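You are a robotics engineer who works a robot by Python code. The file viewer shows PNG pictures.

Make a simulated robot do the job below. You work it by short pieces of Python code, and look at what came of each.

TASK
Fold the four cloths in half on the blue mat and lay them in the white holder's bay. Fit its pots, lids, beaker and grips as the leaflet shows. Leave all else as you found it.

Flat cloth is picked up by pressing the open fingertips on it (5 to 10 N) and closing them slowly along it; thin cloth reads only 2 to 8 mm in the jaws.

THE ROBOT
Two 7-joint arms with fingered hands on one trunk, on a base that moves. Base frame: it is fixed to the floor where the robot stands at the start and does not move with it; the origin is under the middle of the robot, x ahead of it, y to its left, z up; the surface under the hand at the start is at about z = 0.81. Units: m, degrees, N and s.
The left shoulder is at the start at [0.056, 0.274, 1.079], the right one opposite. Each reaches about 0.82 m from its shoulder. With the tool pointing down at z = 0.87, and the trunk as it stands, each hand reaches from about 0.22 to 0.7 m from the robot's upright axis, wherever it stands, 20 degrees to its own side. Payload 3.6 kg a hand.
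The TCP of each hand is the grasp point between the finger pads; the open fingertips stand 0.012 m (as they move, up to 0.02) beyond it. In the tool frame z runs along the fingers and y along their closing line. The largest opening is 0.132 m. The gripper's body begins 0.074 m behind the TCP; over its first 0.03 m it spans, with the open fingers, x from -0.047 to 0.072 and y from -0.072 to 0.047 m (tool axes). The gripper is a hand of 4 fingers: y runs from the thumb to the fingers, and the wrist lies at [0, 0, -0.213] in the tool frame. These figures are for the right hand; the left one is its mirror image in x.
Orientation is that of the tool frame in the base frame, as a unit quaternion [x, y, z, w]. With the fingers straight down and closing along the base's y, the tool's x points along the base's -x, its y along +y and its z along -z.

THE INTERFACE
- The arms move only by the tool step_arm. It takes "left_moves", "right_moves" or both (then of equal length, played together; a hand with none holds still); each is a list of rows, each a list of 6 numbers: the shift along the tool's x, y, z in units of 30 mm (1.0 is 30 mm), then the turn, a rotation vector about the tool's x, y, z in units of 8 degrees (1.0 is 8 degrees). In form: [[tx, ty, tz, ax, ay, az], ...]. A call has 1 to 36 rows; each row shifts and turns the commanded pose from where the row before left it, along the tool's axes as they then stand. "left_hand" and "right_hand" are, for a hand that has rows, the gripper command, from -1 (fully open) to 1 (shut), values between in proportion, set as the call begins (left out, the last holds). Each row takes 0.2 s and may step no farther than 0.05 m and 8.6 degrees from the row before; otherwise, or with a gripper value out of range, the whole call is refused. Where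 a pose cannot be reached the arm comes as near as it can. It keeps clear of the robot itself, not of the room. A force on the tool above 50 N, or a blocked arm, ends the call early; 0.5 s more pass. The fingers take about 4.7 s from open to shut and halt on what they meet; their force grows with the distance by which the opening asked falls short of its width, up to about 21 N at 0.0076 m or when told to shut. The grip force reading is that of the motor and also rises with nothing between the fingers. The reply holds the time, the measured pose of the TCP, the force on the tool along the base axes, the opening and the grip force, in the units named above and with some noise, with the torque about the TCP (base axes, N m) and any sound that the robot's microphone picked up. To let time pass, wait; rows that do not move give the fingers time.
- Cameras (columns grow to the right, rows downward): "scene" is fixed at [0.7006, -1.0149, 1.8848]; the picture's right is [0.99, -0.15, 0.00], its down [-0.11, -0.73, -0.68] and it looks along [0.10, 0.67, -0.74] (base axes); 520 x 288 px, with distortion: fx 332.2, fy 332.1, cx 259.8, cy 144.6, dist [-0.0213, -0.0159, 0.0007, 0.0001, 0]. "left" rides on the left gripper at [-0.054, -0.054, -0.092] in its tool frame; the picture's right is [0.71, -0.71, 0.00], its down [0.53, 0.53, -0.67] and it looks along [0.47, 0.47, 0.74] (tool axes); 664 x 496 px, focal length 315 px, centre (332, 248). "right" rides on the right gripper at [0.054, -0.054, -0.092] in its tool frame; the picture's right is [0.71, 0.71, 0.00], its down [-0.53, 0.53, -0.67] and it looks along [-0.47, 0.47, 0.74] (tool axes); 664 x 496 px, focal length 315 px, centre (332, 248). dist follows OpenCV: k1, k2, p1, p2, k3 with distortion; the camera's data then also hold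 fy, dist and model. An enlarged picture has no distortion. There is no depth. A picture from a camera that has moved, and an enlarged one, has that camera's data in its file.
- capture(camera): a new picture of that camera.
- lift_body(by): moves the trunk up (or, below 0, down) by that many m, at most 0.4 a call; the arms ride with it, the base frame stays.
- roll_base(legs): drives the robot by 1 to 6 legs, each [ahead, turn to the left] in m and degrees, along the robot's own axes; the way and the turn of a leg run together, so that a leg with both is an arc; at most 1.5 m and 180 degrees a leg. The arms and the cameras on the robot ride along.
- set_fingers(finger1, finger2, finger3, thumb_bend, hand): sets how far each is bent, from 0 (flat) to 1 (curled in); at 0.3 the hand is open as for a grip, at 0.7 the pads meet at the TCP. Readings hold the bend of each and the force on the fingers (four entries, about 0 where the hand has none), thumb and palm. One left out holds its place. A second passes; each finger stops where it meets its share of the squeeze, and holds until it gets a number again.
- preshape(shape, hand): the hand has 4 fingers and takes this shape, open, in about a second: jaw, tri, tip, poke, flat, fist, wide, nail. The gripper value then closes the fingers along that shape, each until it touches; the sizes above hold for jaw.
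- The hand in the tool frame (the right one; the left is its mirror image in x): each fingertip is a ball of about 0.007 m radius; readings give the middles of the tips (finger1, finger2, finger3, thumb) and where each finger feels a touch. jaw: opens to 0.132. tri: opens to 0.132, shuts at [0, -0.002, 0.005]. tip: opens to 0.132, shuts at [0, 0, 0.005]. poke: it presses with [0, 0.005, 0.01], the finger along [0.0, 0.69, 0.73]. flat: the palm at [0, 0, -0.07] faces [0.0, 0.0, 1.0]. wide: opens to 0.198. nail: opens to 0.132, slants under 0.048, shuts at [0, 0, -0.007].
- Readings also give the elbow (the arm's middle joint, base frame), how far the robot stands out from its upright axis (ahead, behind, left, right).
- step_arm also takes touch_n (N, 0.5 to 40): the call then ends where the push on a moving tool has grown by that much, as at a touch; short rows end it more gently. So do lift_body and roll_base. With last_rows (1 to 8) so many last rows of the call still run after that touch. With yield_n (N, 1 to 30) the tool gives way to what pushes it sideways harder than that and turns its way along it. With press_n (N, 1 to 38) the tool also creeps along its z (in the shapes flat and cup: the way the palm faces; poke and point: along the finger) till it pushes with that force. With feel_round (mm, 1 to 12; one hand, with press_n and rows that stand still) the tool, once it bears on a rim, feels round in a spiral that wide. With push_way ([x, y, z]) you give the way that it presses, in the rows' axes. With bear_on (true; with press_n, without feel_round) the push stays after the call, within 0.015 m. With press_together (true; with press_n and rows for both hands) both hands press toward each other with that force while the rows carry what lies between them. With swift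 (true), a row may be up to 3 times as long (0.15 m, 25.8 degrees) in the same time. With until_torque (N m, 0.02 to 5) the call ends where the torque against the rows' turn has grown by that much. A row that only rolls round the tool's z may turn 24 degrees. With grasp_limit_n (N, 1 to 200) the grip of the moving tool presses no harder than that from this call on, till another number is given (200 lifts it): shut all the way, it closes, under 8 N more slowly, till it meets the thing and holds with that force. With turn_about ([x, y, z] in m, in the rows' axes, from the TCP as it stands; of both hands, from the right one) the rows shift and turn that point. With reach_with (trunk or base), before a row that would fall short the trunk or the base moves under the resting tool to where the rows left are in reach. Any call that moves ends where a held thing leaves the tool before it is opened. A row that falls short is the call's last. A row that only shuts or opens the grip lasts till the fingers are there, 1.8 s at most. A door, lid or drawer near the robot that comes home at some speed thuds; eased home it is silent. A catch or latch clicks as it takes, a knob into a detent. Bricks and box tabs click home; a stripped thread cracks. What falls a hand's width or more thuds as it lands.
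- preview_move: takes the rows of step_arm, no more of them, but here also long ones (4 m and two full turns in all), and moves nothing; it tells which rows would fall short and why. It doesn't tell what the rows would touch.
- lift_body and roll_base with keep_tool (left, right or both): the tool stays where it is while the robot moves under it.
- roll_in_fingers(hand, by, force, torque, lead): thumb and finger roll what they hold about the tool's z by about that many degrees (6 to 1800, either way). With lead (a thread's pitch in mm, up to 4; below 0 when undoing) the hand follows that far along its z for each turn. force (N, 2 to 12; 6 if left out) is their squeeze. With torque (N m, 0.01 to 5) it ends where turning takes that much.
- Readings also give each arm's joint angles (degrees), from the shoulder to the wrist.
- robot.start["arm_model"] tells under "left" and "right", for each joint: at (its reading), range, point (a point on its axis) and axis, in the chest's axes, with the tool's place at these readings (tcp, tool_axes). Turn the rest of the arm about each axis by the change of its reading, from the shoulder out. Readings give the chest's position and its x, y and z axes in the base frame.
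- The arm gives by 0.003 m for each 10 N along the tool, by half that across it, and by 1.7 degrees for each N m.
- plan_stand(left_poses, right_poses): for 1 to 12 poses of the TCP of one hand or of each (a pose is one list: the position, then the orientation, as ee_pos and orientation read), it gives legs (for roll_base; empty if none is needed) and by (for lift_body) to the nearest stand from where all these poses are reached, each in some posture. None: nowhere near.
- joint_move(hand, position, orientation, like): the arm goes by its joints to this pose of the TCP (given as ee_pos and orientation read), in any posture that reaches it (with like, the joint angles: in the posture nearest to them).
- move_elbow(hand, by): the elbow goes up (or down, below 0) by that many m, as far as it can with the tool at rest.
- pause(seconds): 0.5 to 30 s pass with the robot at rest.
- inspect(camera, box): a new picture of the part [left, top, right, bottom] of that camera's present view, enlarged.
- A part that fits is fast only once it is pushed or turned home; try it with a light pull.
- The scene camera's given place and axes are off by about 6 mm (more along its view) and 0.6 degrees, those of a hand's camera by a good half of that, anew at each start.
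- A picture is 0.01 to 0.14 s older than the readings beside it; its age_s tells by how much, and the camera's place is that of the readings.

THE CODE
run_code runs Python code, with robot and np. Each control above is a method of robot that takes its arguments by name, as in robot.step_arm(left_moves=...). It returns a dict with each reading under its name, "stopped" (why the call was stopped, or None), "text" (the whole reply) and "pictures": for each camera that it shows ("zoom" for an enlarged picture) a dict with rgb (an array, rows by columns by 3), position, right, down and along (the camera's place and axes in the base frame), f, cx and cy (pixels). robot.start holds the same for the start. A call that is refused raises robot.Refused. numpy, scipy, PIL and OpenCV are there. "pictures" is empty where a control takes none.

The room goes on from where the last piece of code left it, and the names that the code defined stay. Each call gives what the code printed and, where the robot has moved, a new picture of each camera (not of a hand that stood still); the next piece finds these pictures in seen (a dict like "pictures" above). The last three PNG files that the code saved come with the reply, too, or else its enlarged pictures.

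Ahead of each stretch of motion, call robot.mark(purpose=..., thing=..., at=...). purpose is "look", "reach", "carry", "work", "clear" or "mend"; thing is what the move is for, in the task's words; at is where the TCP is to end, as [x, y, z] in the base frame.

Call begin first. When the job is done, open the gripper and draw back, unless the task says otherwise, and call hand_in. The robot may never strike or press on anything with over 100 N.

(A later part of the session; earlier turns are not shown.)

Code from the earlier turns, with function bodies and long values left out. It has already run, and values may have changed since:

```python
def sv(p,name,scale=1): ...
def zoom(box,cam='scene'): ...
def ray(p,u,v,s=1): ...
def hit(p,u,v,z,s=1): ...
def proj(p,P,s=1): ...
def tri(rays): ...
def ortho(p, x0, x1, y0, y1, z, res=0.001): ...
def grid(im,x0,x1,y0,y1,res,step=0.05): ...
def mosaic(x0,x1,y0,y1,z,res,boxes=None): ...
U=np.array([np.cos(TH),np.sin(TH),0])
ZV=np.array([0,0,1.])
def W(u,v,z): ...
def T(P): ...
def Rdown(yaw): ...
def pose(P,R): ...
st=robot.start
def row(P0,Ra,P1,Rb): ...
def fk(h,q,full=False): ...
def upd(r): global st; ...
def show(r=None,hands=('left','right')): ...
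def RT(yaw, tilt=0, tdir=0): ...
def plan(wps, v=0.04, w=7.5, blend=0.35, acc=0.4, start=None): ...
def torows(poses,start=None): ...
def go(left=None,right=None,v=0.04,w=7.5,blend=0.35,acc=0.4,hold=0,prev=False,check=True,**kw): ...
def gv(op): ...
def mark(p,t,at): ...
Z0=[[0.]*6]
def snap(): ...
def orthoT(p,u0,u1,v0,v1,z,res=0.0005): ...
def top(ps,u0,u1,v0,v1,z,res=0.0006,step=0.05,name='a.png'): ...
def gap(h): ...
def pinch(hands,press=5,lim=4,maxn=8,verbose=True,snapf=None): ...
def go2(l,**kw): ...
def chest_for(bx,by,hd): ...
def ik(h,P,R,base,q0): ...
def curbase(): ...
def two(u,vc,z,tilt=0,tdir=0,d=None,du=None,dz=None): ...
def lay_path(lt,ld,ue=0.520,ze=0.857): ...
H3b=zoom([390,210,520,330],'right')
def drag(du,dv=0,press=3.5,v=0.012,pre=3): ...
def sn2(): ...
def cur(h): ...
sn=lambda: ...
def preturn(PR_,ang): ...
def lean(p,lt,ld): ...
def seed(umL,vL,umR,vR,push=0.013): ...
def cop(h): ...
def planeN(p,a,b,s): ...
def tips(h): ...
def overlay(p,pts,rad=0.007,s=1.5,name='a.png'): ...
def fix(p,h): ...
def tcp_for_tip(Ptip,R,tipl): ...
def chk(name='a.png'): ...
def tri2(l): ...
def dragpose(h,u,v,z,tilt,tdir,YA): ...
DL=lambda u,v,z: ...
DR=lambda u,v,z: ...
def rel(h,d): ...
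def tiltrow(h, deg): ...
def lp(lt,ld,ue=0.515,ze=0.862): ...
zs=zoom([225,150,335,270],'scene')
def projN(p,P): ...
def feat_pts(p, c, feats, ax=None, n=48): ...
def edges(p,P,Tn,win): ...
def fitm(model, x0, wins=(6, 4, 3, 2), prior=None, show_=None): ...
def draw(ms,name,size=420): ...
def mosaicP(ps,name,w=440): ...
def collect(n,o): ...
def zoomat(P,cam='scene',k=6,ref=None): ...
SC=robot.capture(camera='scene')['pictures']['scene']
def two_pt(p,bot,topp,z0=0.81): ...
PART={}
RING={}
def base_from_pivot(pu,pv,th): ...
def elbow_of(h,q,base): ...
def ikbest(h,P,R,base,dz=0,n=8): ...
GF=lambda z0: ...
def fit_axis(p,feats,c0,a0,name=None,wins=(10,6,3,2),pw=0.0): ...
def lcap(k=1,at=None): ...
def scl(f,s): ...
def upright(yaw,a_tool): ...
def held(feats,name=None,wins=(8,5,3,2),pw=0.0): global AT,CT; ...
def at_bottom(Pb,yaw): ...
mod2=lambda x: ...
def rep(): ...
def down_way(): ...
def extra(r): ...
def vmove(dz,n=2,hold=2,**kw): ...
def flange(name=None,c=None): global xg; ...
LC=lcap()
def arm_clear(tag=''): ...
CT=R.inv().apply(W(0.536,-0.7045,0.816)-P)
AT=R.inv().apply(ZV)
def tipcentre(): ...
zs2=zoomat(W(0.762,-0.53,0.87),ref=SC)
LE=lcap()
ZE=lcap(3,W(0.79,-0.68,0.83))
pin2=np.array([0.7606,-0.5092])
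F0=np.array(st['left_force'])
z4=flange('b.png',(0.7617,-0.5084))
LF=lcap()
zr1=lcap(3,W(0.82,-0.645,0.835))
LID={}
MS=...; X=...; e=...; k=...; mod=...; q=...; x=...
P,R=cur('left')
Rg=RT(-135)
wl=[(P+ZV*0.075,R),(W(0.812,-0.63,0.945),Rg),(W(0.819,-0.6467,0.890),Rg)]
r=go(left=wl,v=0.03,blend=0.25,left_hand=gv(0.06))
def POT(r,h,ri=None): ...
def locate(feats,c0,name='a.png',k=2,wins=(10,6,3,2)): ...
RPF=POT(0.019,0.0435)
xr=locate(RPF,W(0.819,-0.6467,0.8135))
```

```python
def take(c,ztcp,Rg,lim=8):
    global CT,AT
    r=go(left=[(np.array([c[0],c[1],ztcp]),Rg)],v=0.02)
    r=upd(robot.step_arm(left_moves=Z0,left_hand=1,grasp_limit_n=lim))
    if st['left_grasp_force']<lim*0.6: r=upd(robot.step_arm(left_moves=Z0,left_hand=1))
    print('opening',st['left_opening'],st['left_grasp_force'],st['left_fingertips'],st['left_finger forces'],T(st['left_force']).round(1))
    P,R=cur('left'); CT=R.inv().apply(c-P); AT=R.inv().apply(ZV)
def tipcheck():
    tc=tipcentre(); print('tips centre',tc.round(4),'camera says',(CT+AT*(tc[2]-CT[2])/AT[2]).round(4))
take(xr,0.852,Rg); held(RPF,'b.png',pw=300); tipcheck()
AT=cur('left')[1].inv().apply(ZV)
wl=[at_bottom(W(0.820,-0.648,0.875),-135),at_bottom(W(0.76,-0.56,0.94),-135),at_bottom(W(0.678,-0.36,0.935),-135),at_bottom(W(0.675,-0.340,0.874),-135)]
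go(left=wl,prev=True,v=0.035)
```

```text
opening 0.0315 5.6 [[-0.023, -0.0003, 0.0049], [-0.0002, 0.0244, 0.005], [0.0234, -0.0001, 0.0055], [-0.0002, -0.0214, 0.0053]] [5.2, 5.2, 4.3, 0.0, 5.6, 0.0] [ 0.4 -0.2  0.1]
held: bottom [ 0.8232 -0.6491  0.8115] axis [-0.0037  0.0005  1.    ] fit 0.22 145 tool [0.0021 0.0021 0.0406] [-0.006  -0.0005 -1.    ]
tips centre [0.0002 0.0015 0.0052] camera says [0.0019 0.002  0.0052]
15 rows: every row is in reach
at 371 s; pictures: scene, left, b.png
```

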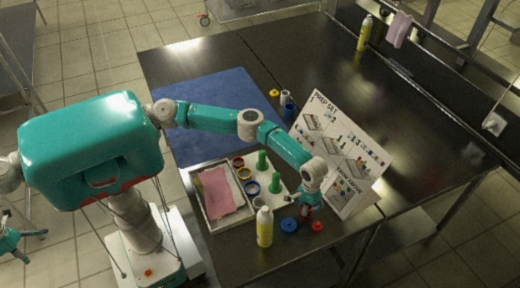

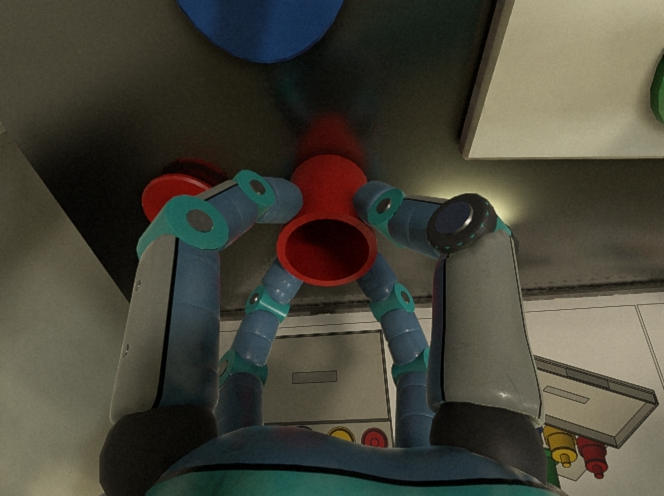

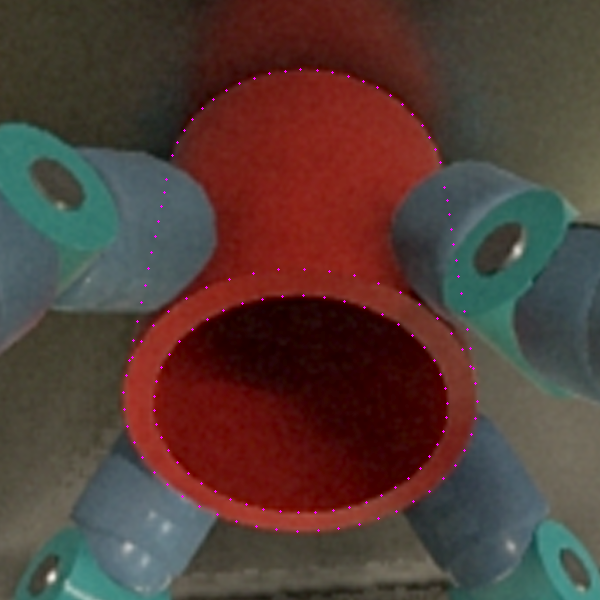

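```python
CT=np.array([0.0014,0.0018,0.0400])
mark('carry','red pot',at_bottom(W(0.675,-0.340,0.825),-135)[0])
r=go(left=wl,v=0.035,acc=0.3); arm_clear(); show(hands=('left',))
RR={'red':(0.0249,0.0216),'yellow':(0.0289,0.0256),'blue':(0.0329,0.0297),'white':(0.0269,0.0236)}
def ringfix(n,feats,c0,name='a.png'):
    r1,r2=RR[n]
    c,a=held(feats,None,wins=(5,3,2),pw=100); tipcheck()
    zs_=zoomat(c0+ZV*0.02,ref=SC); zl_=lcap(2.5,c0-U*0.01)
    f2=[f for f in feats if f[0] in ('front','side')]
    m0=lambda x:[(zs_,[x[0],x[1],c[2]],f2,a)]
    x,e,k=fitm(m0,c[:2],wins=(6,4,2)); off=np.r_[c[:2]-x,0]; print('scene sees part off by',T(-off).round(4),round(e,2),k); MS=m0(x)
    q=dict(RING[n][1][0][0]); q['position']=q['position']+off
    rf=[('all',r1,0),('all',r2,0)]
    m1=lambda x:[(zl_,x[:3],rf),(q,x[:3],rf)]
    xs=hit(q,*proj(RING[n][1][0][0],[*RING[n][0][:2],0.839]),0.8445) if n!='white' else c0
    x,e,k=fitm(m1,xs,wins=(8,5,3,2,1.5)); print('ring (both)',T(x).round(4),round(e,2),k); MS+=m1(x)
    m2=lambda x:[(zl_,[x[0],x[1],0.8445],rf)]
    x2,e,k=fitm(m2,x[:2],wins=(5,3,2)); print('ring (hand, z=.8445)',T([*x2,0]).round(4),round(e,2),k)
    draw(MS,name,size=460); return x,x2
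xa,xb=ringfix('red',RPF,W(0.675,-0.340,0.8445))
```

```text
elbow [ 0.702 -0.064  1.22 ] wrist [ 0.672 -0.338  1.128] forearm axis to can axis 0.364
t 375.2 stopped None base [0.2211, -0.1216, -67.3] chest [0.2264, -0.1363, 1.0543]
  left T [ 0.6723 -0.3389  0.9151] z [-0.001 -0.004 -1.   ] y [ 0.707 -0.708  0.002] F [ 0.7  0.  -0.1] op 0.0317 gf 7.7 q [63.8, 136.7, -68.2, 140.0, -67.7, 69.3, -123.3]
held: bottom [ 0.6751 -0.339   0.8745] axis [-0.0019 -0.      1.    ] fit 0.21 146 tool [0.0021 0.002  0.0406] [-0.0051  0.0011 -1.    ]
tips centre [0.0002 0.001  0.0052] camera says [0.0019 0.002  0.0052]
scene sees part off by [-0.0006  0.0004 -0.    ] 0.27 46
ring (both) [ 0.6758 -0.342   0.8456] 0.26 186
ring (hand, z=.8445) [ 0.6765 -0.3419  0.    ] 0.7 87
at 375 s; pictures: scene, left, a.png
```

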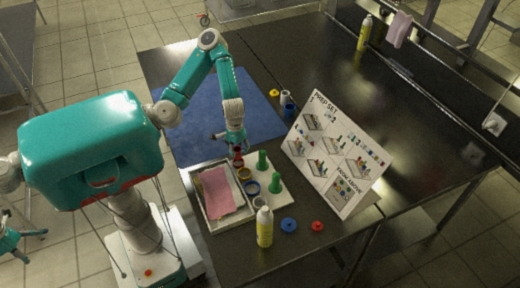

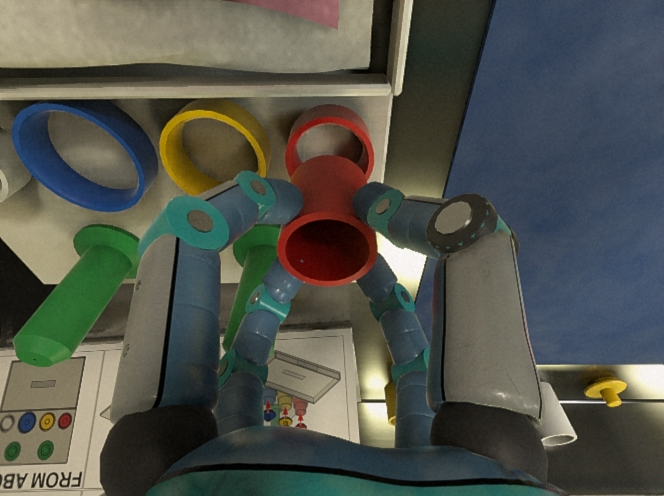

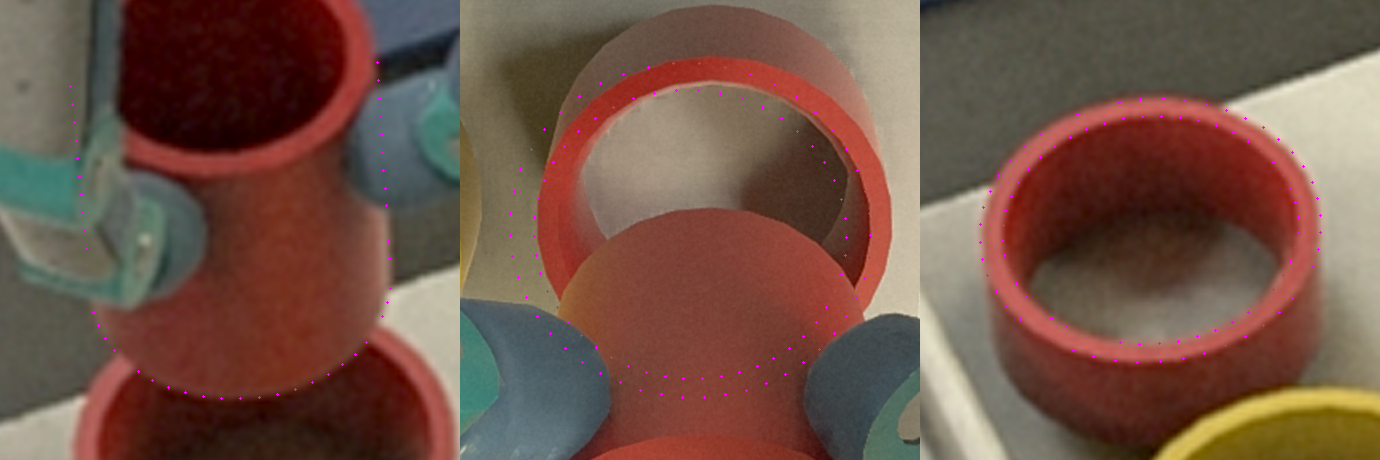

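```python
def score(ms):
    s=0;n=0
    for m in ms:
        P_,Tn=feat_pts(*m); E,nn,ok=edges(m[0],P_,Tn,2*m[0].get('ws',1)); d=np.abs(((projN(m[0],P_)-E)*nn).sum(1))/m[0].get('ws',1)
        s+=(ok*np.exp(-(d/0.7)**2)).sum(); n+=len(d)
    return s/n
def multifit(mod,x0,steps,wins=(3,2,1.5)):
    best=None
    for d in steps:
        try: x,e,k=fitm(mod,np.array(x0)+d,wins=wins)
        except Exception: continue
        sc=score(mod(x))
        if best is None or sc>best[0]: best=(sc,x)
    return best[1],best[0]
GRID=[W(a,b_,0) for a in (-0.003,0,0.003) for b_ in (-0.003,0,0.003)]
def ringfit(n,c0,pic=None,name=None):
    r1,r2=RR[n]; zl_=pic or lcap(2.5,c0-U*0.01); rf=[('all',r1,0),('all',r2,0),('front',r1,-0.018)]
    m2=lambda x:[(zl_,x[:3],rf[:2])]
    x,sc=multifit(m2,c0,GRID); 
    o,d=ray(zl_,*proj(zl_,x)); q=RING[n][1][0][0]; X,e=tri2([(o,d),ray(q,*proj(q,SR[n]))])
    print(n,'hand alone',T(x).round(4),round(sc,2),'| at z=.842',T(o+d*(0.842-o[2])/d[2]).round(4),'| with scene',T(X).round(4),round(e[0],4))
    return x,m2(x),o+d*(0.842-o[2])/d[2]
SR={n:np.r_[RING[n][0][:2],0.839] for n in RING}
q=RING['white'][1][0][0]; x,sc=multifit(lambda x:[(q,[x[0],x[1],0.839],[('all',0.0269,0),('all',0.0236,0)])],RING['white'][0][:2],[g[:2] for g in GRID]); SR['white']=np.r_[x,0.839]; print(T(SR['white']),sc)
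MS=[]
for n,c0 in (('red',W(0.676,-0.339,0.842)),('yellow',W(0.676,-0.403,0.842)),('blue',W(0.677,-0.478,0.842))):
    x,m,_=ringfit(n,c0); MS+=m
draw(MS,'a.png',size=460)
```

```text
[ 0.6789 -0.5505  0.839 ] 0.8270695392086306
red hand alone [ 0.6758 -0.3388  0.8428] 0.66 | at z=.842 [ 0.6762 -0.3388  0.842 ] | with scene [ 0.676  -0.3388  0.8423] 0.0001
yellow hand alone [ 0.6768 -0.4041  0.8415] 0.6 | at z=.842 [ 0.6766 -0.4039  0.842 ] | with scene [ 0.6763 -0.4036  0.8427] 0.0001
blue hand alone [ 0.6773 -0.4786  0.8424] 0.89 | at z=.842 [ 0.6775 -0.479   0.842 ] | with scene [ 0.6771 -0.4782  0.8429] 0.0
at 375 s; pictures: a.png
```

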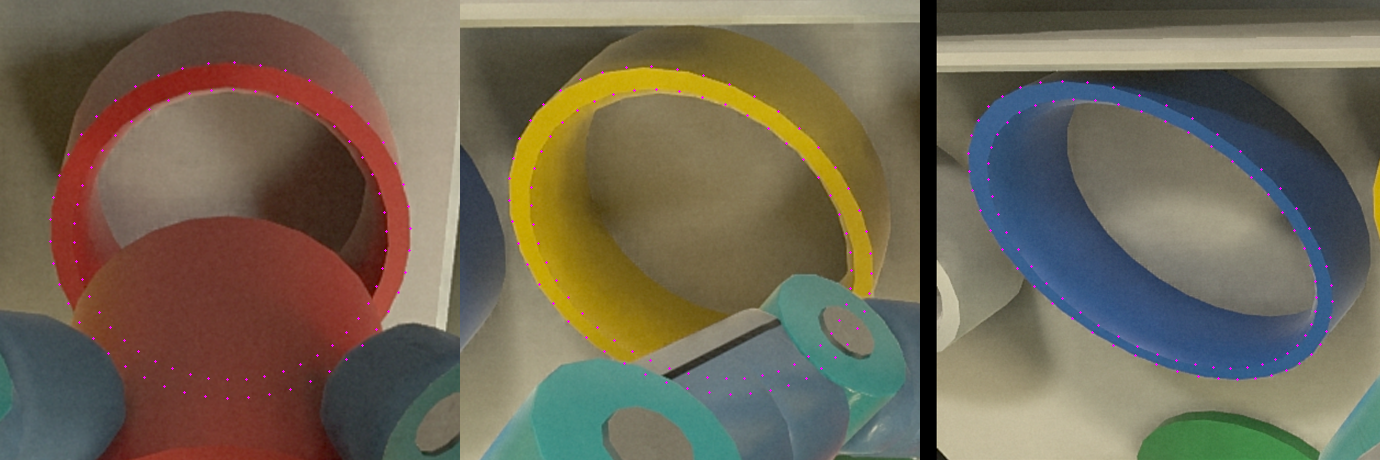

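```python
RC={'red':(0.676,-0.3388),'yellow':(0.6765,-0.4038),'blue':(0.6773,-0.4785),'white':(0.678,-0.553)}
def setdown(uv,z1,z2,yaw=-135,touch=5,v=0.005):
    global F0
    r=go(left=[at_bottom(W(*uv,z1),yaw)],v=0.02)
    F0=np.array(st['left_force'])
    r=go(left=[at_bottom(W(*uv,z2),yaw)],v=v,acc=1,touch_n=touch,check=False); rep(); print(extra(r)); return r
AT=np.array([-0.004,0.0005,-1]); AT/=np.linalg.norm(AT)
go(left=[at_bottom(W(*RC['red'],0.818),-135)],prev=True)
r=setdown(RC['red'],0.849,0.817)
show(hands=('left',))
sv(zoomat(W(*RC['red'],0.85),ref=SC),'b.png',2)
```

```text
3 rows: every row is in reach
STOPPED stopped in row 7 (left hand): the force on the tool changed by as much as was asked; the commanded pose now lies on the row's line, as far along as the tool got
bottom [ 0.6759 -0.3393  0.8232] dF [-0.4  0.3  1.2] [7.3, 8.8, 6.0, 0.0, 9.8, 0.0] [[-0.023, -0.0003, 0.0049], [0.0004, 0.0243, 0.0053], [0.0234, -0.0001, 0.0055], [0.0002, -0.0213, 0.0056]] []
[]
t 378.5 stopped stopped in row 7 (left hand): the force on the tool changed by as much as was asked; the commanded pose now lies on the row's line, as far along as the tool got base [0.2211, -0.1216, -67.3] chest [0.2262, -0.1363, 1.0542]
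  left T [ 0.6731 -0.3393  0.8638] z [-0.003 -0.003 -1.   ] y [ 0.707 -0.708 -0.   ] F [0.2 0.4 1.2] op 0.0325 gf 7.7 q [58.3, 132.2, -74.2, 141.3, -77.2, 60.0, -119.3]
at 379 s; pictures: scene, left, b.png
```

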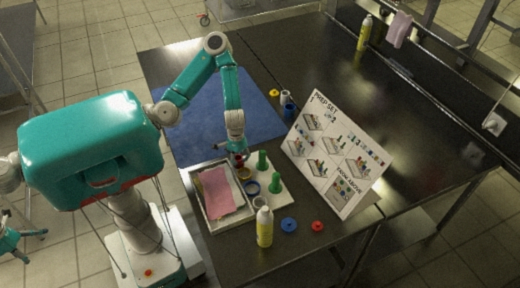

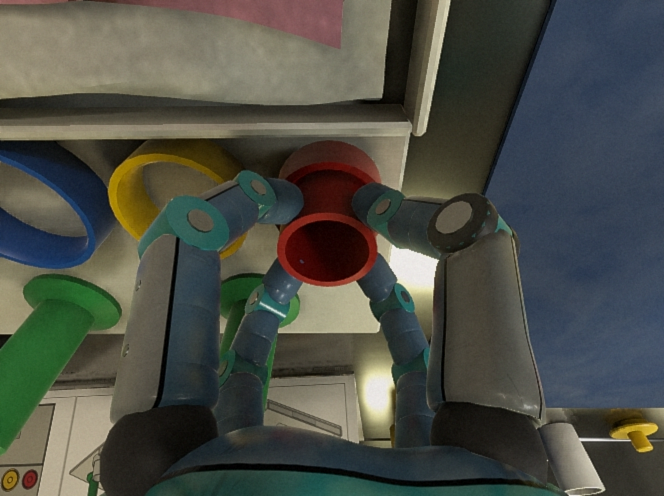

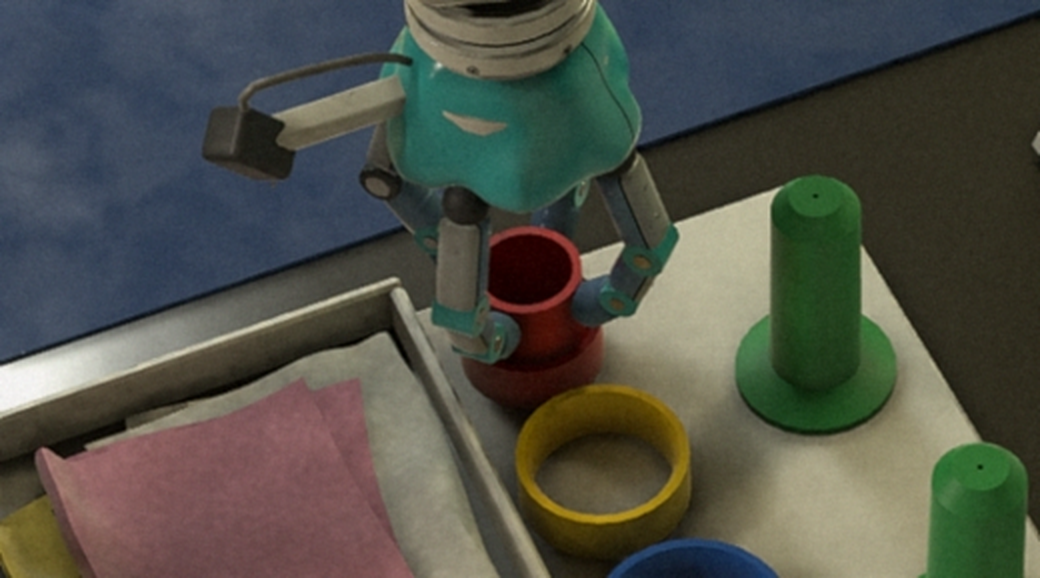

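```python
def release(thing,op,up):
    P,R=cur('left'); mark('clear',thing,P+ZV*up)
    upd(robot.step_arm(left_moves=Z0,left_hand=gv(op))); return (P+ZV*up,R)
Rg=RT(-45,1,10)
P,R=cur('left')
wl=[(P+ZV*0.06,R),(W(0.83,-0.17,0.945),RT(-95)),(W(1.027,-0.059,0.915),Rg)]
go(left=wl+[(W(1.027,-0.059,0.87),Rg)],prev=True)
wl[0]=release('red pot',0.052,0.06)
mark('reach','beaker',W(1.027,-0.059,0.871))
r=go(left=wl,v=0.04,blend=0.3,left_hand=gv(0.064)); show(hands=('left',)); arm_clear()
BKF=POT(0.021,0.0635)
xb_=locate(BKF,W(1.027,-0.060,0.811))
LG=lcap(); sv(LG,'b.png',1.5)
```

```text
16 rows: left hand would fall short: row 4, 5, 6, 7, 8 (row 4: joint 2 at its end (1 is at the shoulder); short by 0.006 m and 1.0 degrees; another posture of the arm reaches the last pose; with reach_with the robot looks for a place from which the rows are in reach)
Traceback (most recent call last):
  File "code166", line 10, in <module>
    r=go(left=wl,v=0.04,blend=0.3,left_hand=gv(0.064)); show(hands=('left',)); arm_clear()
  File "code14", line 65, in go
    if 'every row is in reach' not in t: raise RuntimeError(t)
                                         ^^^^^^^^^^^^^^^^^^^^^
RuntimeError: left hand would fall short: row 5, 6, 7, 8 (row 5: joint 2 at its end (1 is at the shoulder); short by 0.035 m and 6.0 degrees; another posture of the arm reaches the last pose; with reach_with the robot looks for a place from which the rows are in reach)
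at 380 s; pictures: scene, left
```

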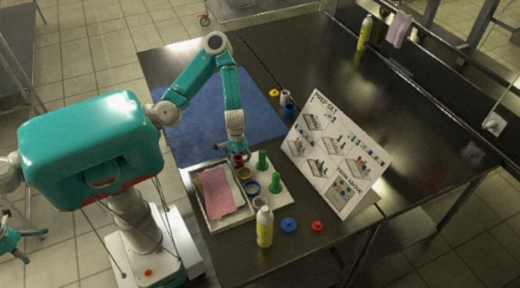

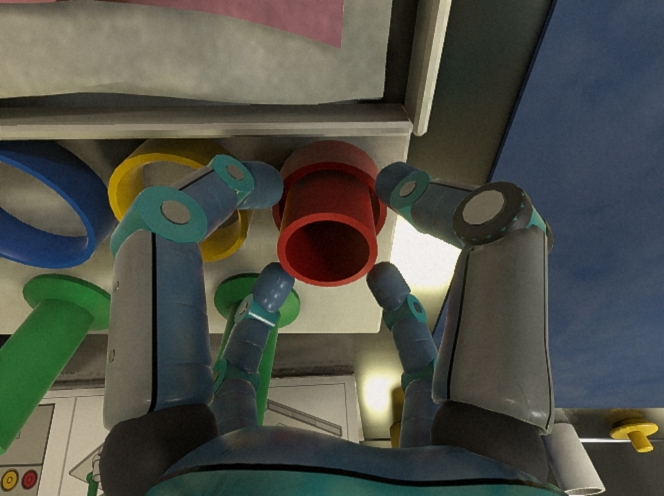

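```python
P,R=cur('left')
def pv(wl,v=0.04,blend=0.3):
    rows=torows(plan({'left':wl},v,7.5,blend,0.4)); t=robot.preview_move(**rows)['text']; return len(rows['left_moves']),t.split('left fingertips')[0].strip()[:260]
for mid in ([(W(0.87,-0.26,0.945),RT(-105))],[(W(0.88,-0.22,0.935),RT(-100))],[(W(0.80,-0.29,0.935),RT(-120)),(W(0.94,-0.18,0.925),RT(-85))],[(W(0.83,-0.17,0.89),RT(-95))],[(W(0.85,-0.22,0.89),RT(-100))]):
    print([T(m[0]).round(2).tolist() for m in mid],pv([(P+ZV*0.045,R)]+mid+[(W(1.027,-0.059,0.915),Rg)]))
# leaflet's left edge from two cameras
print(T(hit(zs2 if False else z4,1,1,0.81)))
l1=planeN(LC,(490,480),(487,630),1.5); l2=planeN(SC,(281,146),(315,89),1)
dirn=np.cross(l1[1],l2[1]); 
for z in (0.812,0.90,0.95,1.0,1.05,1.08):
    print(z,T(np.linalg.solve(np.array([l1[1],l2[1],ZV]),[l1[1]@l1[0],l2[1]@l2[0],z])).round(3))
X,e=tri2([ray(LC,532,580,1.5),ray(H3b,*(np.array([445-280,361-210])*664/280))]); print('yellow pot top',T(X).round(4),e, T(hit(LC,532,580,0.855,1.5)))
```

```text
[[0.87, -0.26, 0.94]] (16, 'every row is in reach')
[[0.88, -0.22, 0.94]] (16, 'every row is in reach')
[[0.8, -0.29, 0.94], [0.94, -0.18, 0.92]] (16, 'every row is in reach')
[[0.83, -0.17, 0.89]] (15, 'left hand would fall short: row 4, 5, 6, 7 (row 4: joint 2 at its end (1 is at the shoulder); short by 0.011 m and 2.0 degrees; another posture of the arm reaches the last pose; with reach_with the robot looks for a place from which the rows are in reach)')
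[[0.85, -0.22, 0.89]] (16, 'every row is in reach')
[ 0.6594 -0.2953  0.81  ]
0.812 [ 0.876 -0.318  0.812]
0.9 [ 0.929 -0.311  0.9  ]
0.95 [ 0.958 -0.306  0.95 ]
1.0 [ 0.988 -0.302  1.   ]
1.05 [ 1.018 -0.297  1.05 ]
1.08 [ 1.036 -0.295  1.08 ]
yellow pot top [ 0.9746 -0.2535  0.8673] [np.float64(0.0035500440669309946), np.float64(0.0035500440669309595)] [ 1.0057 -0.2489  0.855 ]
at 380 s; pictures: scene
```

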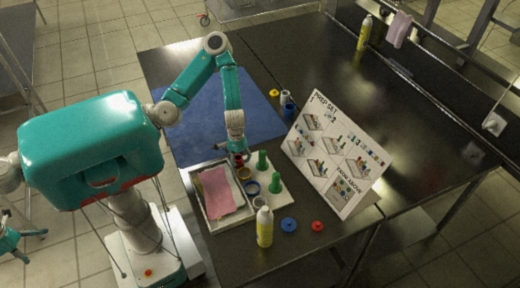

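```python
mark('reach','beaker',W(1.027,-0.059,0.871))
MID=(W(0.88,-0.22,0.94),RT(-100))
r=go(left=[(P+ZV*0.055,R),MID,(W(1.027,-0.059,0.915),Rg)],v=0.04,blend=0.3,left_hand=gv(0.062)); show(hands=('left',)); arm_clear()
BKF=POT(0.021,0.0635)
xb_=locate(BKF,W(1.027,-0.060,0.811))
LG=lcap(); sv(LG,'b.png',1.5)
```

```text
t 383.6 stopped None base [0.2211, -0.1216, -67.3] chest [0.2264, -0.1363, 1.0542]
  left T [ 1.0275 -0.0588  0.9142] z [ 0.015  0.005 -1.   ] y [0.706 0.708 0.014] F [-0.2 -0.6 -0.1] op 0.0615 gf 0.0 q [87.7, 129.9, -128.3, 41.5, -49.7, 80.6, -132.5]
 elbow [ 0.736 -0.069  1.153] wrist [ 1.024 -0.06   1.127] forearm axis to can axis 0.637
located [ 1.0298 -0.0606  0.8117] 0.16 144
at 384 s; pictures: scene, left, a.png, b.png
```

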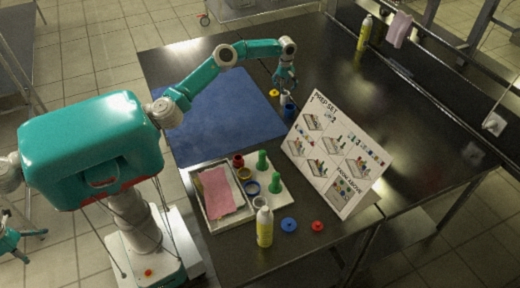

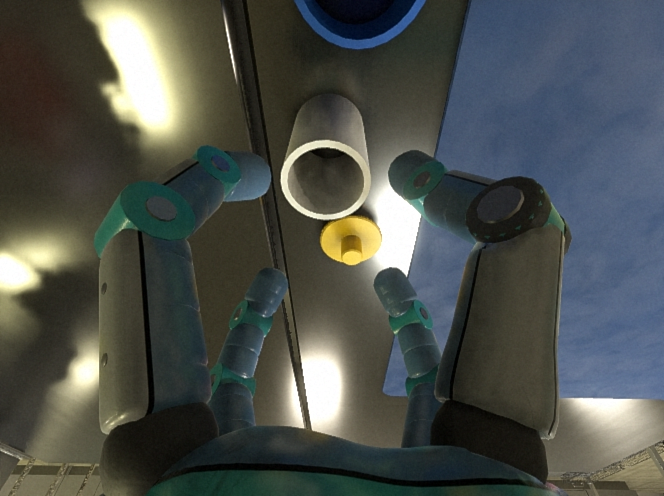

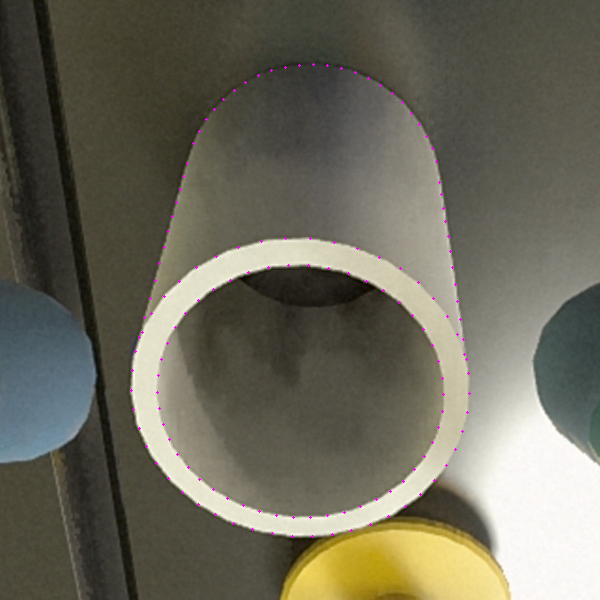

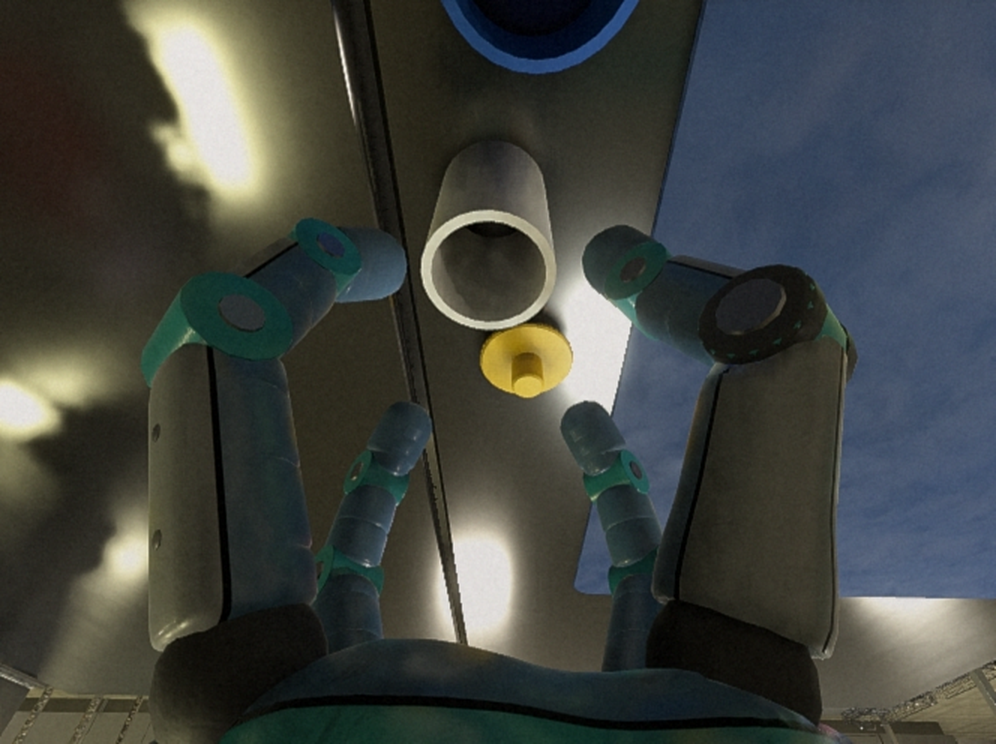

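```python
take(xb_,0.869,Rg); held(BKF,'b.png',pw=300); tipcheck()
AT=cur('left')[1].inv().apply(ZV)
c=T(xb_)
wl=[at_bottom(W(c[0],c[1],0.875),-45),at_bottom(W(0.88,-0.225,0.935),-100),at_bottom(W(0.685,-0.50,0.935),-135),at_bottom(W(0.678,-0.553,0.874),-135)]
print(pv(wl))
assert 0.028<st['left_opening']<0.045
mark('carry','beaker',at_bottom(W(*RC['white'],0.825),-135)[0])
r=go(left=wl,v=0.04,acc=0.3,blend=0.3); arm_clear(); show(hands=('left',))
held(BKF,None,wins=(5,3,2),pw=100)
x,m,xw=ringfit('white',W(*RC['white'],0.842)); draw(m,'a.png',size=600)
```

```text
opening 0.0351 8.1 [[-0.0246, 0.0002, 0.0051], [0.0003, 0.0258, 0.0052], [0.0254, 0.0, 0.0046], [0.0004, -0.0237, 0.0046]] [7.4, 7.7, 7.0, 0.0, 8.2, 0.0] [0.3 0.2 0.3]
held: bottom [ 1.0297 -0.0555  0.8097] axis [ 0.0034 -0.032   0.9995] fit 0.55 136 tool [0.0037 0.0025 0.06  ] [-0.033  -0.0036 -0.9994]
tips centre [0.0004 0.0011 0.0049] camera says [0.0019 0.0023 0.0049]
(21, 'every row is in reach')
 elbow [ 0.76  -0.272  1.13 ] wrist [ 0.672 -0.548  1.148] forearm axis to can axis 0.189
t 391.2 stopped None base [0.2211, -0.1216, -67.3] chest [0.2264, -0.1365, 1.0545]
  left T [ 0.6735 -0.5527  0.935 ] z [ 0.008 -0.021 -1.   ] y [ 0.71  -0.704  0.02 ] F [0.3 0.1 0.2] op 0.0351 gf 7.7 q [73.8, 91.8, -60.2, 103.8, -78.7, 91.6, -111.3]
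held: bottom [ 0.6771 -0.5527  0.8779] axis [0.003  0.0027 1.    ] fit 0.02 144 tool [0.003  0.0014 0.0571] [-0.0054  0.0203 -0.9998]
white hand alone [ 0.6767 -0.5537  0.844 ] 0.56 | at z=.842 [ 0.6776 -0.5538  0.842 ] | with scene [ 0.6772 -0.5536  0.8441] 0.0005
at 391 s; pictures: scene, left, b.png, a.png
```

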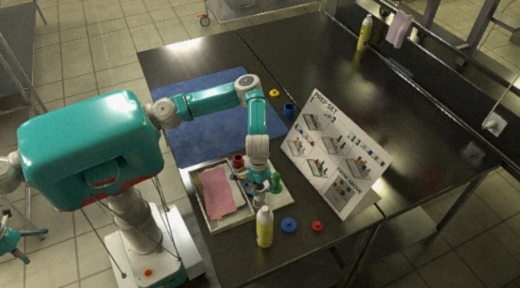

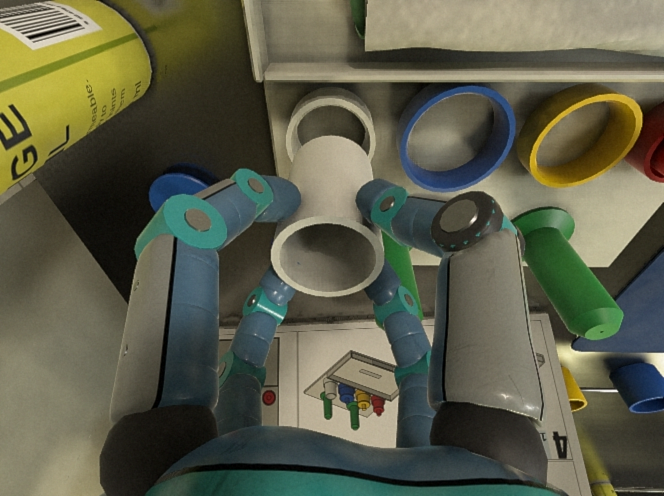

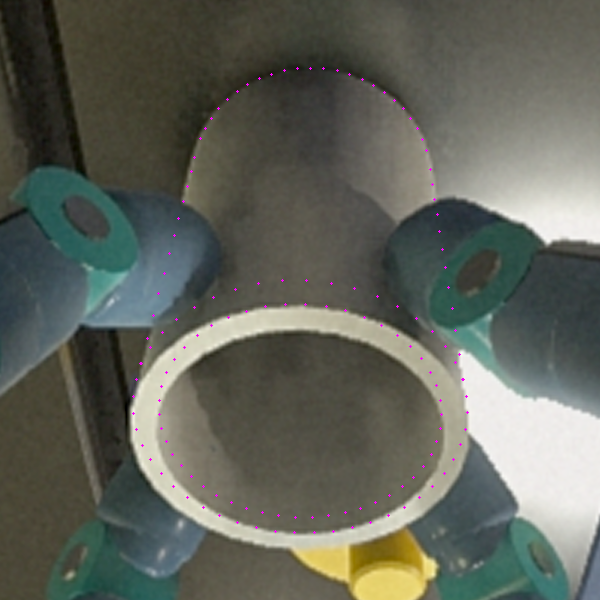

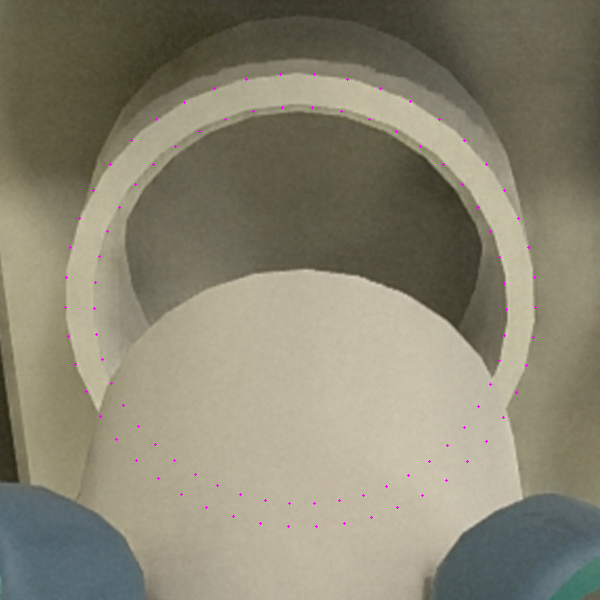

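```python
LH=lcap()
MS=[]
for n in ('blue','yellow'):
    x,m,_=ringfit(n,W(*RC[n],0.8435)); MS+=m
RC['white']=(0.677,-0.5537)
r=setdown(RC['white'],0.850,0.817)
P,R=cur('left'); zb_=(P+R.apply(CT))[2]
sv(zoomat(W(*RC['white'],0.85),ref=SC),'b.png',2)
assert zb_<0.829
Rg=RT(-45)
up=release('beaker',0.056,0.062)
wl=[up,(W(0.74,-0.42,0.955),RT(-128)),(W(0.88,-0.23,0.945),RT(-100)),(W(1.016,-0.138,0.895),Rg)]
print(pv(wl))
mark('reach','blue pot',W(1.016,-0.138,0.851))
r=go(left=wl,v=0.04,blend=0.3,left_hand=gv(0.074)); show(hands=('left',))
BPF=POT(0.027,0.0435)
xp_=locate(BPF,W(1.016,-0.138,0.8115))
```

```text
blue hand alone [ 0.6763 -0.4788  0.8426] 0.9 | at z=.842 [ 0.6766 -0.4786  0.842 ] | with scene [ 0.6768 -0.4785  0.8427] 0.0005
yellow hand alone [ 0.6755 -0.4039  0.8426] 0.79 | at z=.842 [ 0.6757 -0.4034  0.842 ] | with scene [ 0.6777 -0.3999  0.8377] 0.0
STOPPED stopped in row 7 (left hand): the force on the tool changed by as much as was asked; the commanded pose now lies on the row's line, as far along as the tool got
bottom [ 0.678  -0.5532  0.8235] dF [0.1 0.4 1.6] [7.9, 8.6, 7.6, 0.0, 8.8, 0.0] [[-0.0246, 0.0002, 0.0051], [0.0003, 0.0258, 0.0052], [0.0254, 0.0, 0.0046], [0.0004, -0.0237, 0.0046]] []
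[]
(20, 'every row is in reach')
t 399.8 stopped None base [0.2211, -0.1216, -67.3] chest [0.2265, -0.1362, 1.055]
  left T [ 1.017  -0.1387  0.8932] z [-0.001 -0.002 -1.   ] y [ 0.708  0.706 -0.002] F [ 0.1 -0.3 -0.3] op 0.0733 gf 0.1 q [66.3, 125.6, -115.8, 55.7, -40.1, 71.7, -122.7]
located [ 1.0156 -0.138   0.81  ] 0.17 144
at 400 s; pictures: scene, left, b.png, a.png
```

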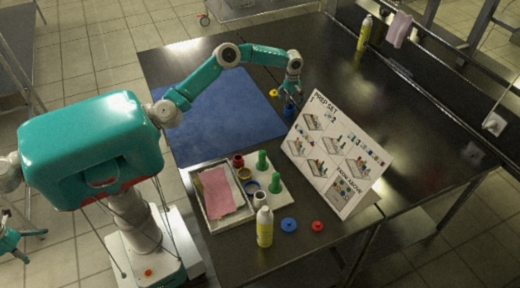

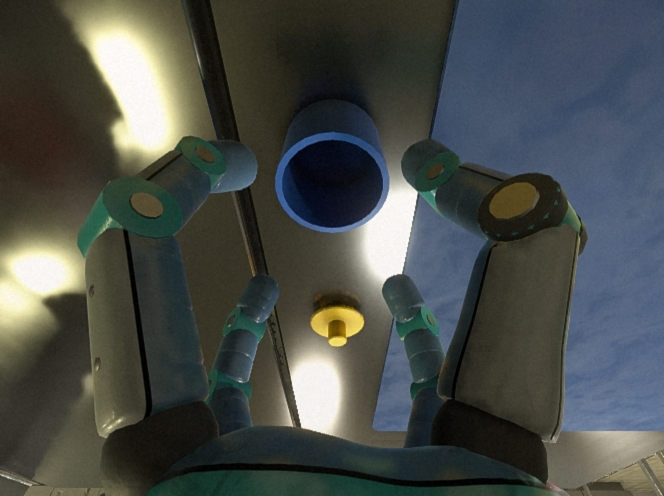

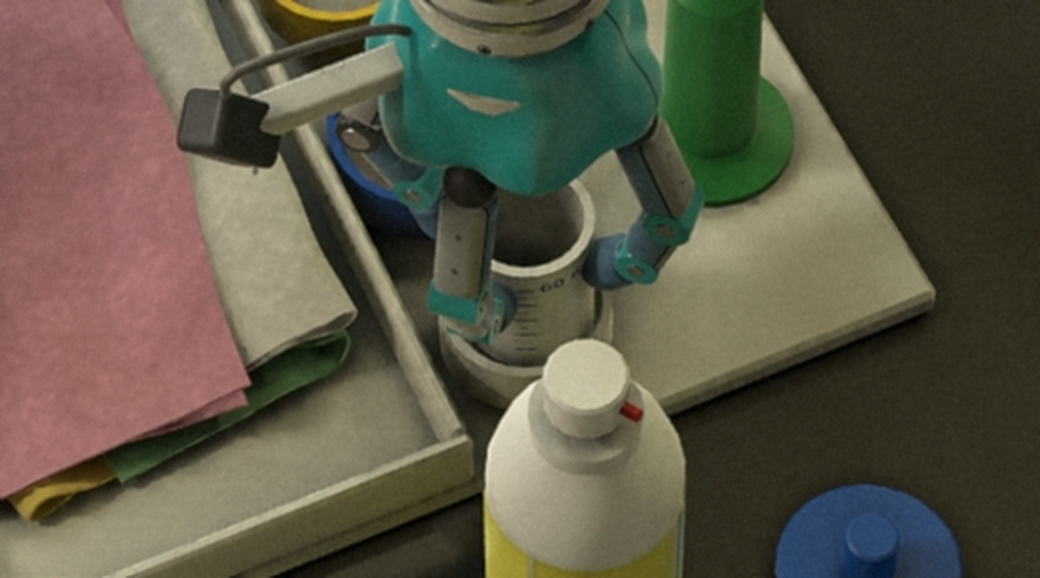

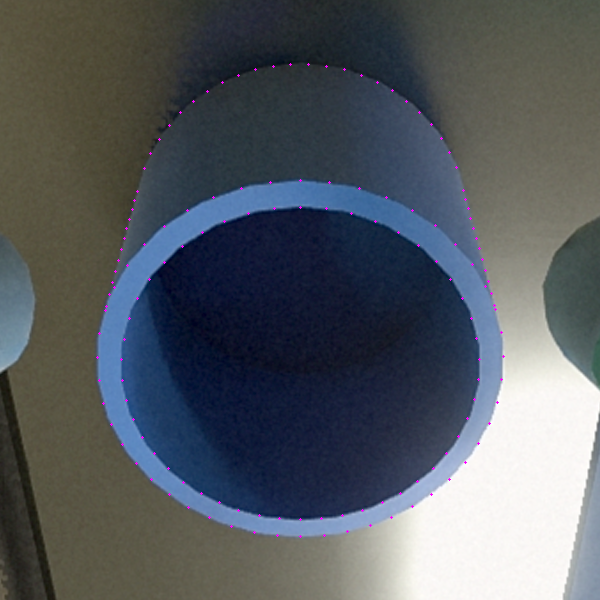

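```python
def heldm(feats,name=None,pw=200):
    # several starts, keep the best
    global CT,AT
    p=lcap(); P,R=cur('left'); c0=P+R.apply(CT); a0=R.apply(AT); best=None
    for d in [np.zeros(3)]+[R.apply(v) for v in ([.002,.002,0],[-.002,-.002,0],[0,0,.003],[0,0,-.003],[.002,-.002,0],[-.002,.002,0])]:
        c,a,e,k=fit_axis(p,feats,c0+d,a0,None,(4,3,2),pw); sc=score([(p,c,feats,a)])
        if best is None or sc>best[0]: best=(sc,c,a)
    sc,c,a=best; CT=R.inv().apply(c-P); AT=R.inv().apply(a)
    if name: draw([(p,c,feats,a)],name,size=500)
    print('held: bottom',T(c).round(4),'axis',T(a).round(4),'score',round(sc,2),'tool',CT.round(4),AT.round(4)); tipcheck(); return c,a
take(xp_,0.8505,Rg); heldm(BPF,'b.png')
c=T(xp_); RC['blue']=(0.6765,-0.4787)
wl=[at_bottom(W(c[0],c[1],0.865),-45),at_bottom(W(0.88,-0.225,0.932),-100),at_bottom(W(0.680,-0.45,0.935),-135),at_bottom(W(*RC['blue'],0.872),-135)]
print(pv(wl))
assert 0.04<st['left_opening']<0.056
mark('carry','blue pot',at_bottom(W(*RC['blue'],0.825),-135)[0])
r=go(left=wl,v=0.04,acc=0.3,blend=0.3); show(hands=('left',))
heldm(BPF,'c.png')
x,m,xw=ringfit('blue',W(*RC['blue'],0.8428)); draw(m,'a.png',size=600)
```

```text
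opening 0.0487 7.8 [[-0.0311, -0.0003, 0.0052], [0.0001, 0.0304, 0.0044], [0.0308, 0.0001, 0.0051], [0.0002, -0.0296, 0.0059]] [7.3, 7.2, 7.2, 0.0, 7.1, 0.0] [ 0.4 -0.   0.3]
held: bottom [ 1.0154 -0.135   0.8105] axis [0.0055 0.0068 1.    ] score 0.85 tool [0.0022 0.0021 0.0409] [ 0.0009  0.0087 -1.    ]
tips centre [-0.0001  0.0004  0.0052] camera says [0.0022 0.0024 0.0052]
(19, 'every row is in reach')
t 407.4 stopped None base [0.2211, -0.1216, -67.3] chest [0.2263, -0.1363, 1.0549]
  left T [ 0.6742 -0.4798  0.9125] z [ 0.008 -0.008 -1.   ] y [ 0.71  -0.704  0.012] F [ 0.  -0.2 -0.1] op 0.0487 gf 8.0 q [59.5, 104.6, -52.5, 118.4, -75.9, 84.0, -110.3]
held: bottom [ 0.6773 -0.4798  0.872 ] axis [-0.0008  0.0019  1.    ] score 0.83 tool [0.0022 0.0018 0.0406] [ 0.0009  0.0098 -1.    ]
tips centre [-0.0001  0.0004  0.0052] camera says [0.0022 0.0021 0.0052]
blue hand alone [ 0.6765 -0.479   0.8427] 0.67 | at z=.842 [ 0.6768 -0.479   0.842 ] | with scene [ 0.6766 -0.4788  0.8434] 0.0004
at 407 s; pictures: scene, left, b.png, c.png, a.png
```

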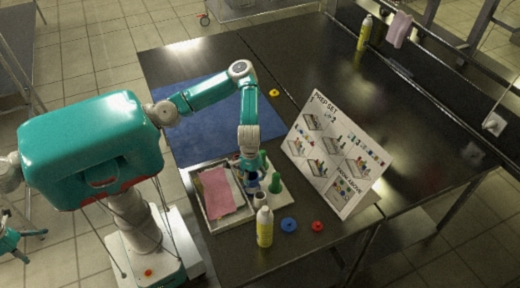

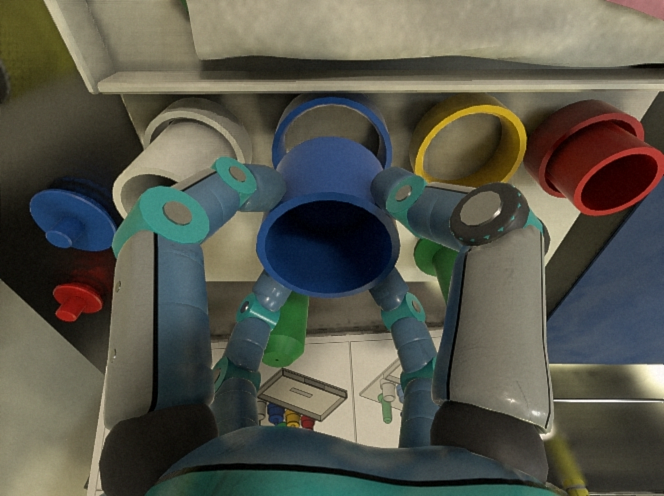

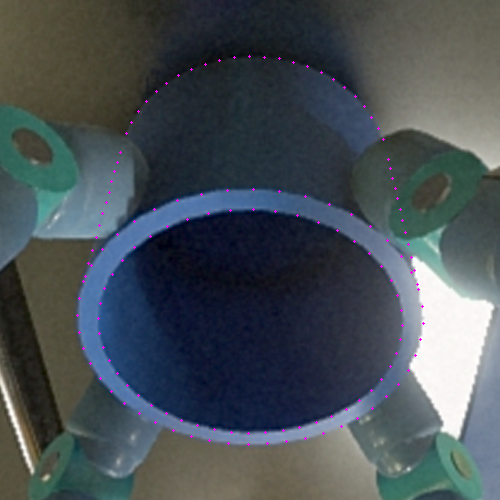

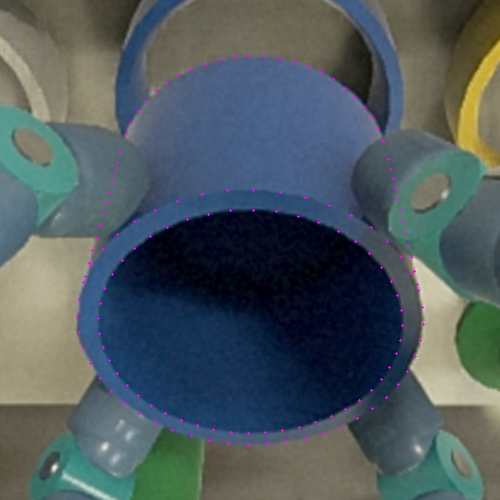

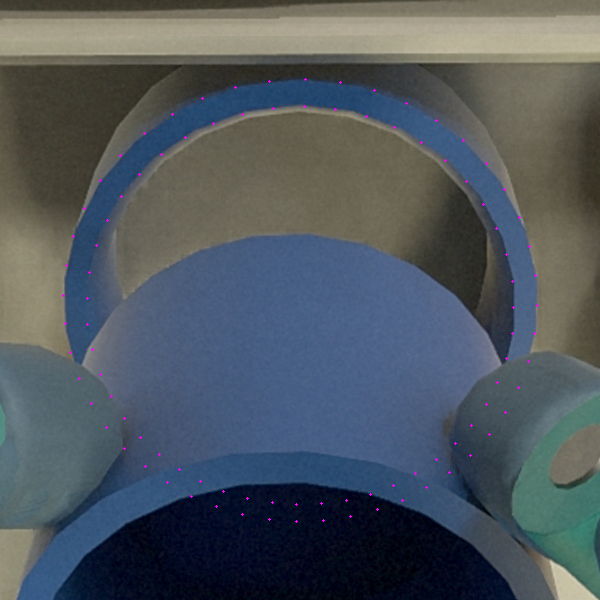

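```python
LI=lcap()
x,m,_=ringfit('yellow',W(*RC['yellow'],0.8428)); RC['yellow']=tuple(T(x)[:2])
RC['blue']=(0.6765,-0.479)
r=setdown(RC['blue'],0.850,0.817)
P,R=cur('left'); zb_=(P+R.apply(CT))[2]
sv(zoomat(W(*RC['blue'],0.85),ref=SC),'b.png',2)
assert zb_<0.829
up=release('blue pot',0.064,0.075); print(st['left_finger forces'],T(st['left_force']))
Rg=RT(45,10,-90)
wl=[up,(W(0.76,-0.36,0.955),RT(-105)),(W(0.885,-0.195,0.945),RT(-40)),(W(0.99,-0.165,0.905),Rg)]
print(pv(wl))
mark('reach','yellow pot',W(1.005,-0.25,0.851))
r=go(left=wl,v=0.04,w=8.2,blend=0.3,left_hand=gv(0.064)); show(hands=('left',)); arm_clear()
LJ=lcap(); sv(LJ,'a.png',1.5); sv(zoomat(W(1.0,-0.23,0.97),ref=SC,k=3),'c.png',2)
```

```text
yellow hand alone [ 0.6757 -0.4039  0.8423] 0.63 | at z=.842 [ 0.6759 -0.4037  0.842 ] | with scene [ 0.6763 -0.4034  0.842 ] 0.0004
STOPPED stopped in row 7 (left hand): the force on the tool changed by as much as was asked; the commanded pose now lies on the row's line, as far along as the tool got
bottom [ 0.6769 -0.4798  0.8236] dF [ 0.1 -0.5  1.6] [7.5, 7.3, 7.3, 0.1, 7.3, 0.1] [[-0.0311, -0.0003, 0.0052], [0.0001, 0.0304, 0.0044], [0.0308, 0.0001, 0.0051], [0.0002, -0.0296, 0.0059]] []
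[]
[0.0, 0.1, 0.0, 0.0, 0.1, 0.1] [ 0.3503 -0.6142  0.2   ]
(28, 'every row is in reach')
t 417.2 stopped None base [0.2211, -0.1216, -67.3] chest [0.2262, -0.1362, 1.0543]
  left T [ 0.9904 -0.1653  0.9054] z [ 0.004 -0.172 -0.985] y [-0.706  0.697 -0.125] F [ 0.5 -0.8 -0.4] op 0.0638 gf 0.0 q [65.9, 133.4, -110.7, 67.1, -36.6, 67.7, -31.2]
 elbow [ 0.717 -0.064  1.193] wrist [ 0.989 -0.129  1.115] forearm axis to can axis 0.639
at 417 s; pictures: scene, left, b.png, a.png, c.png
```

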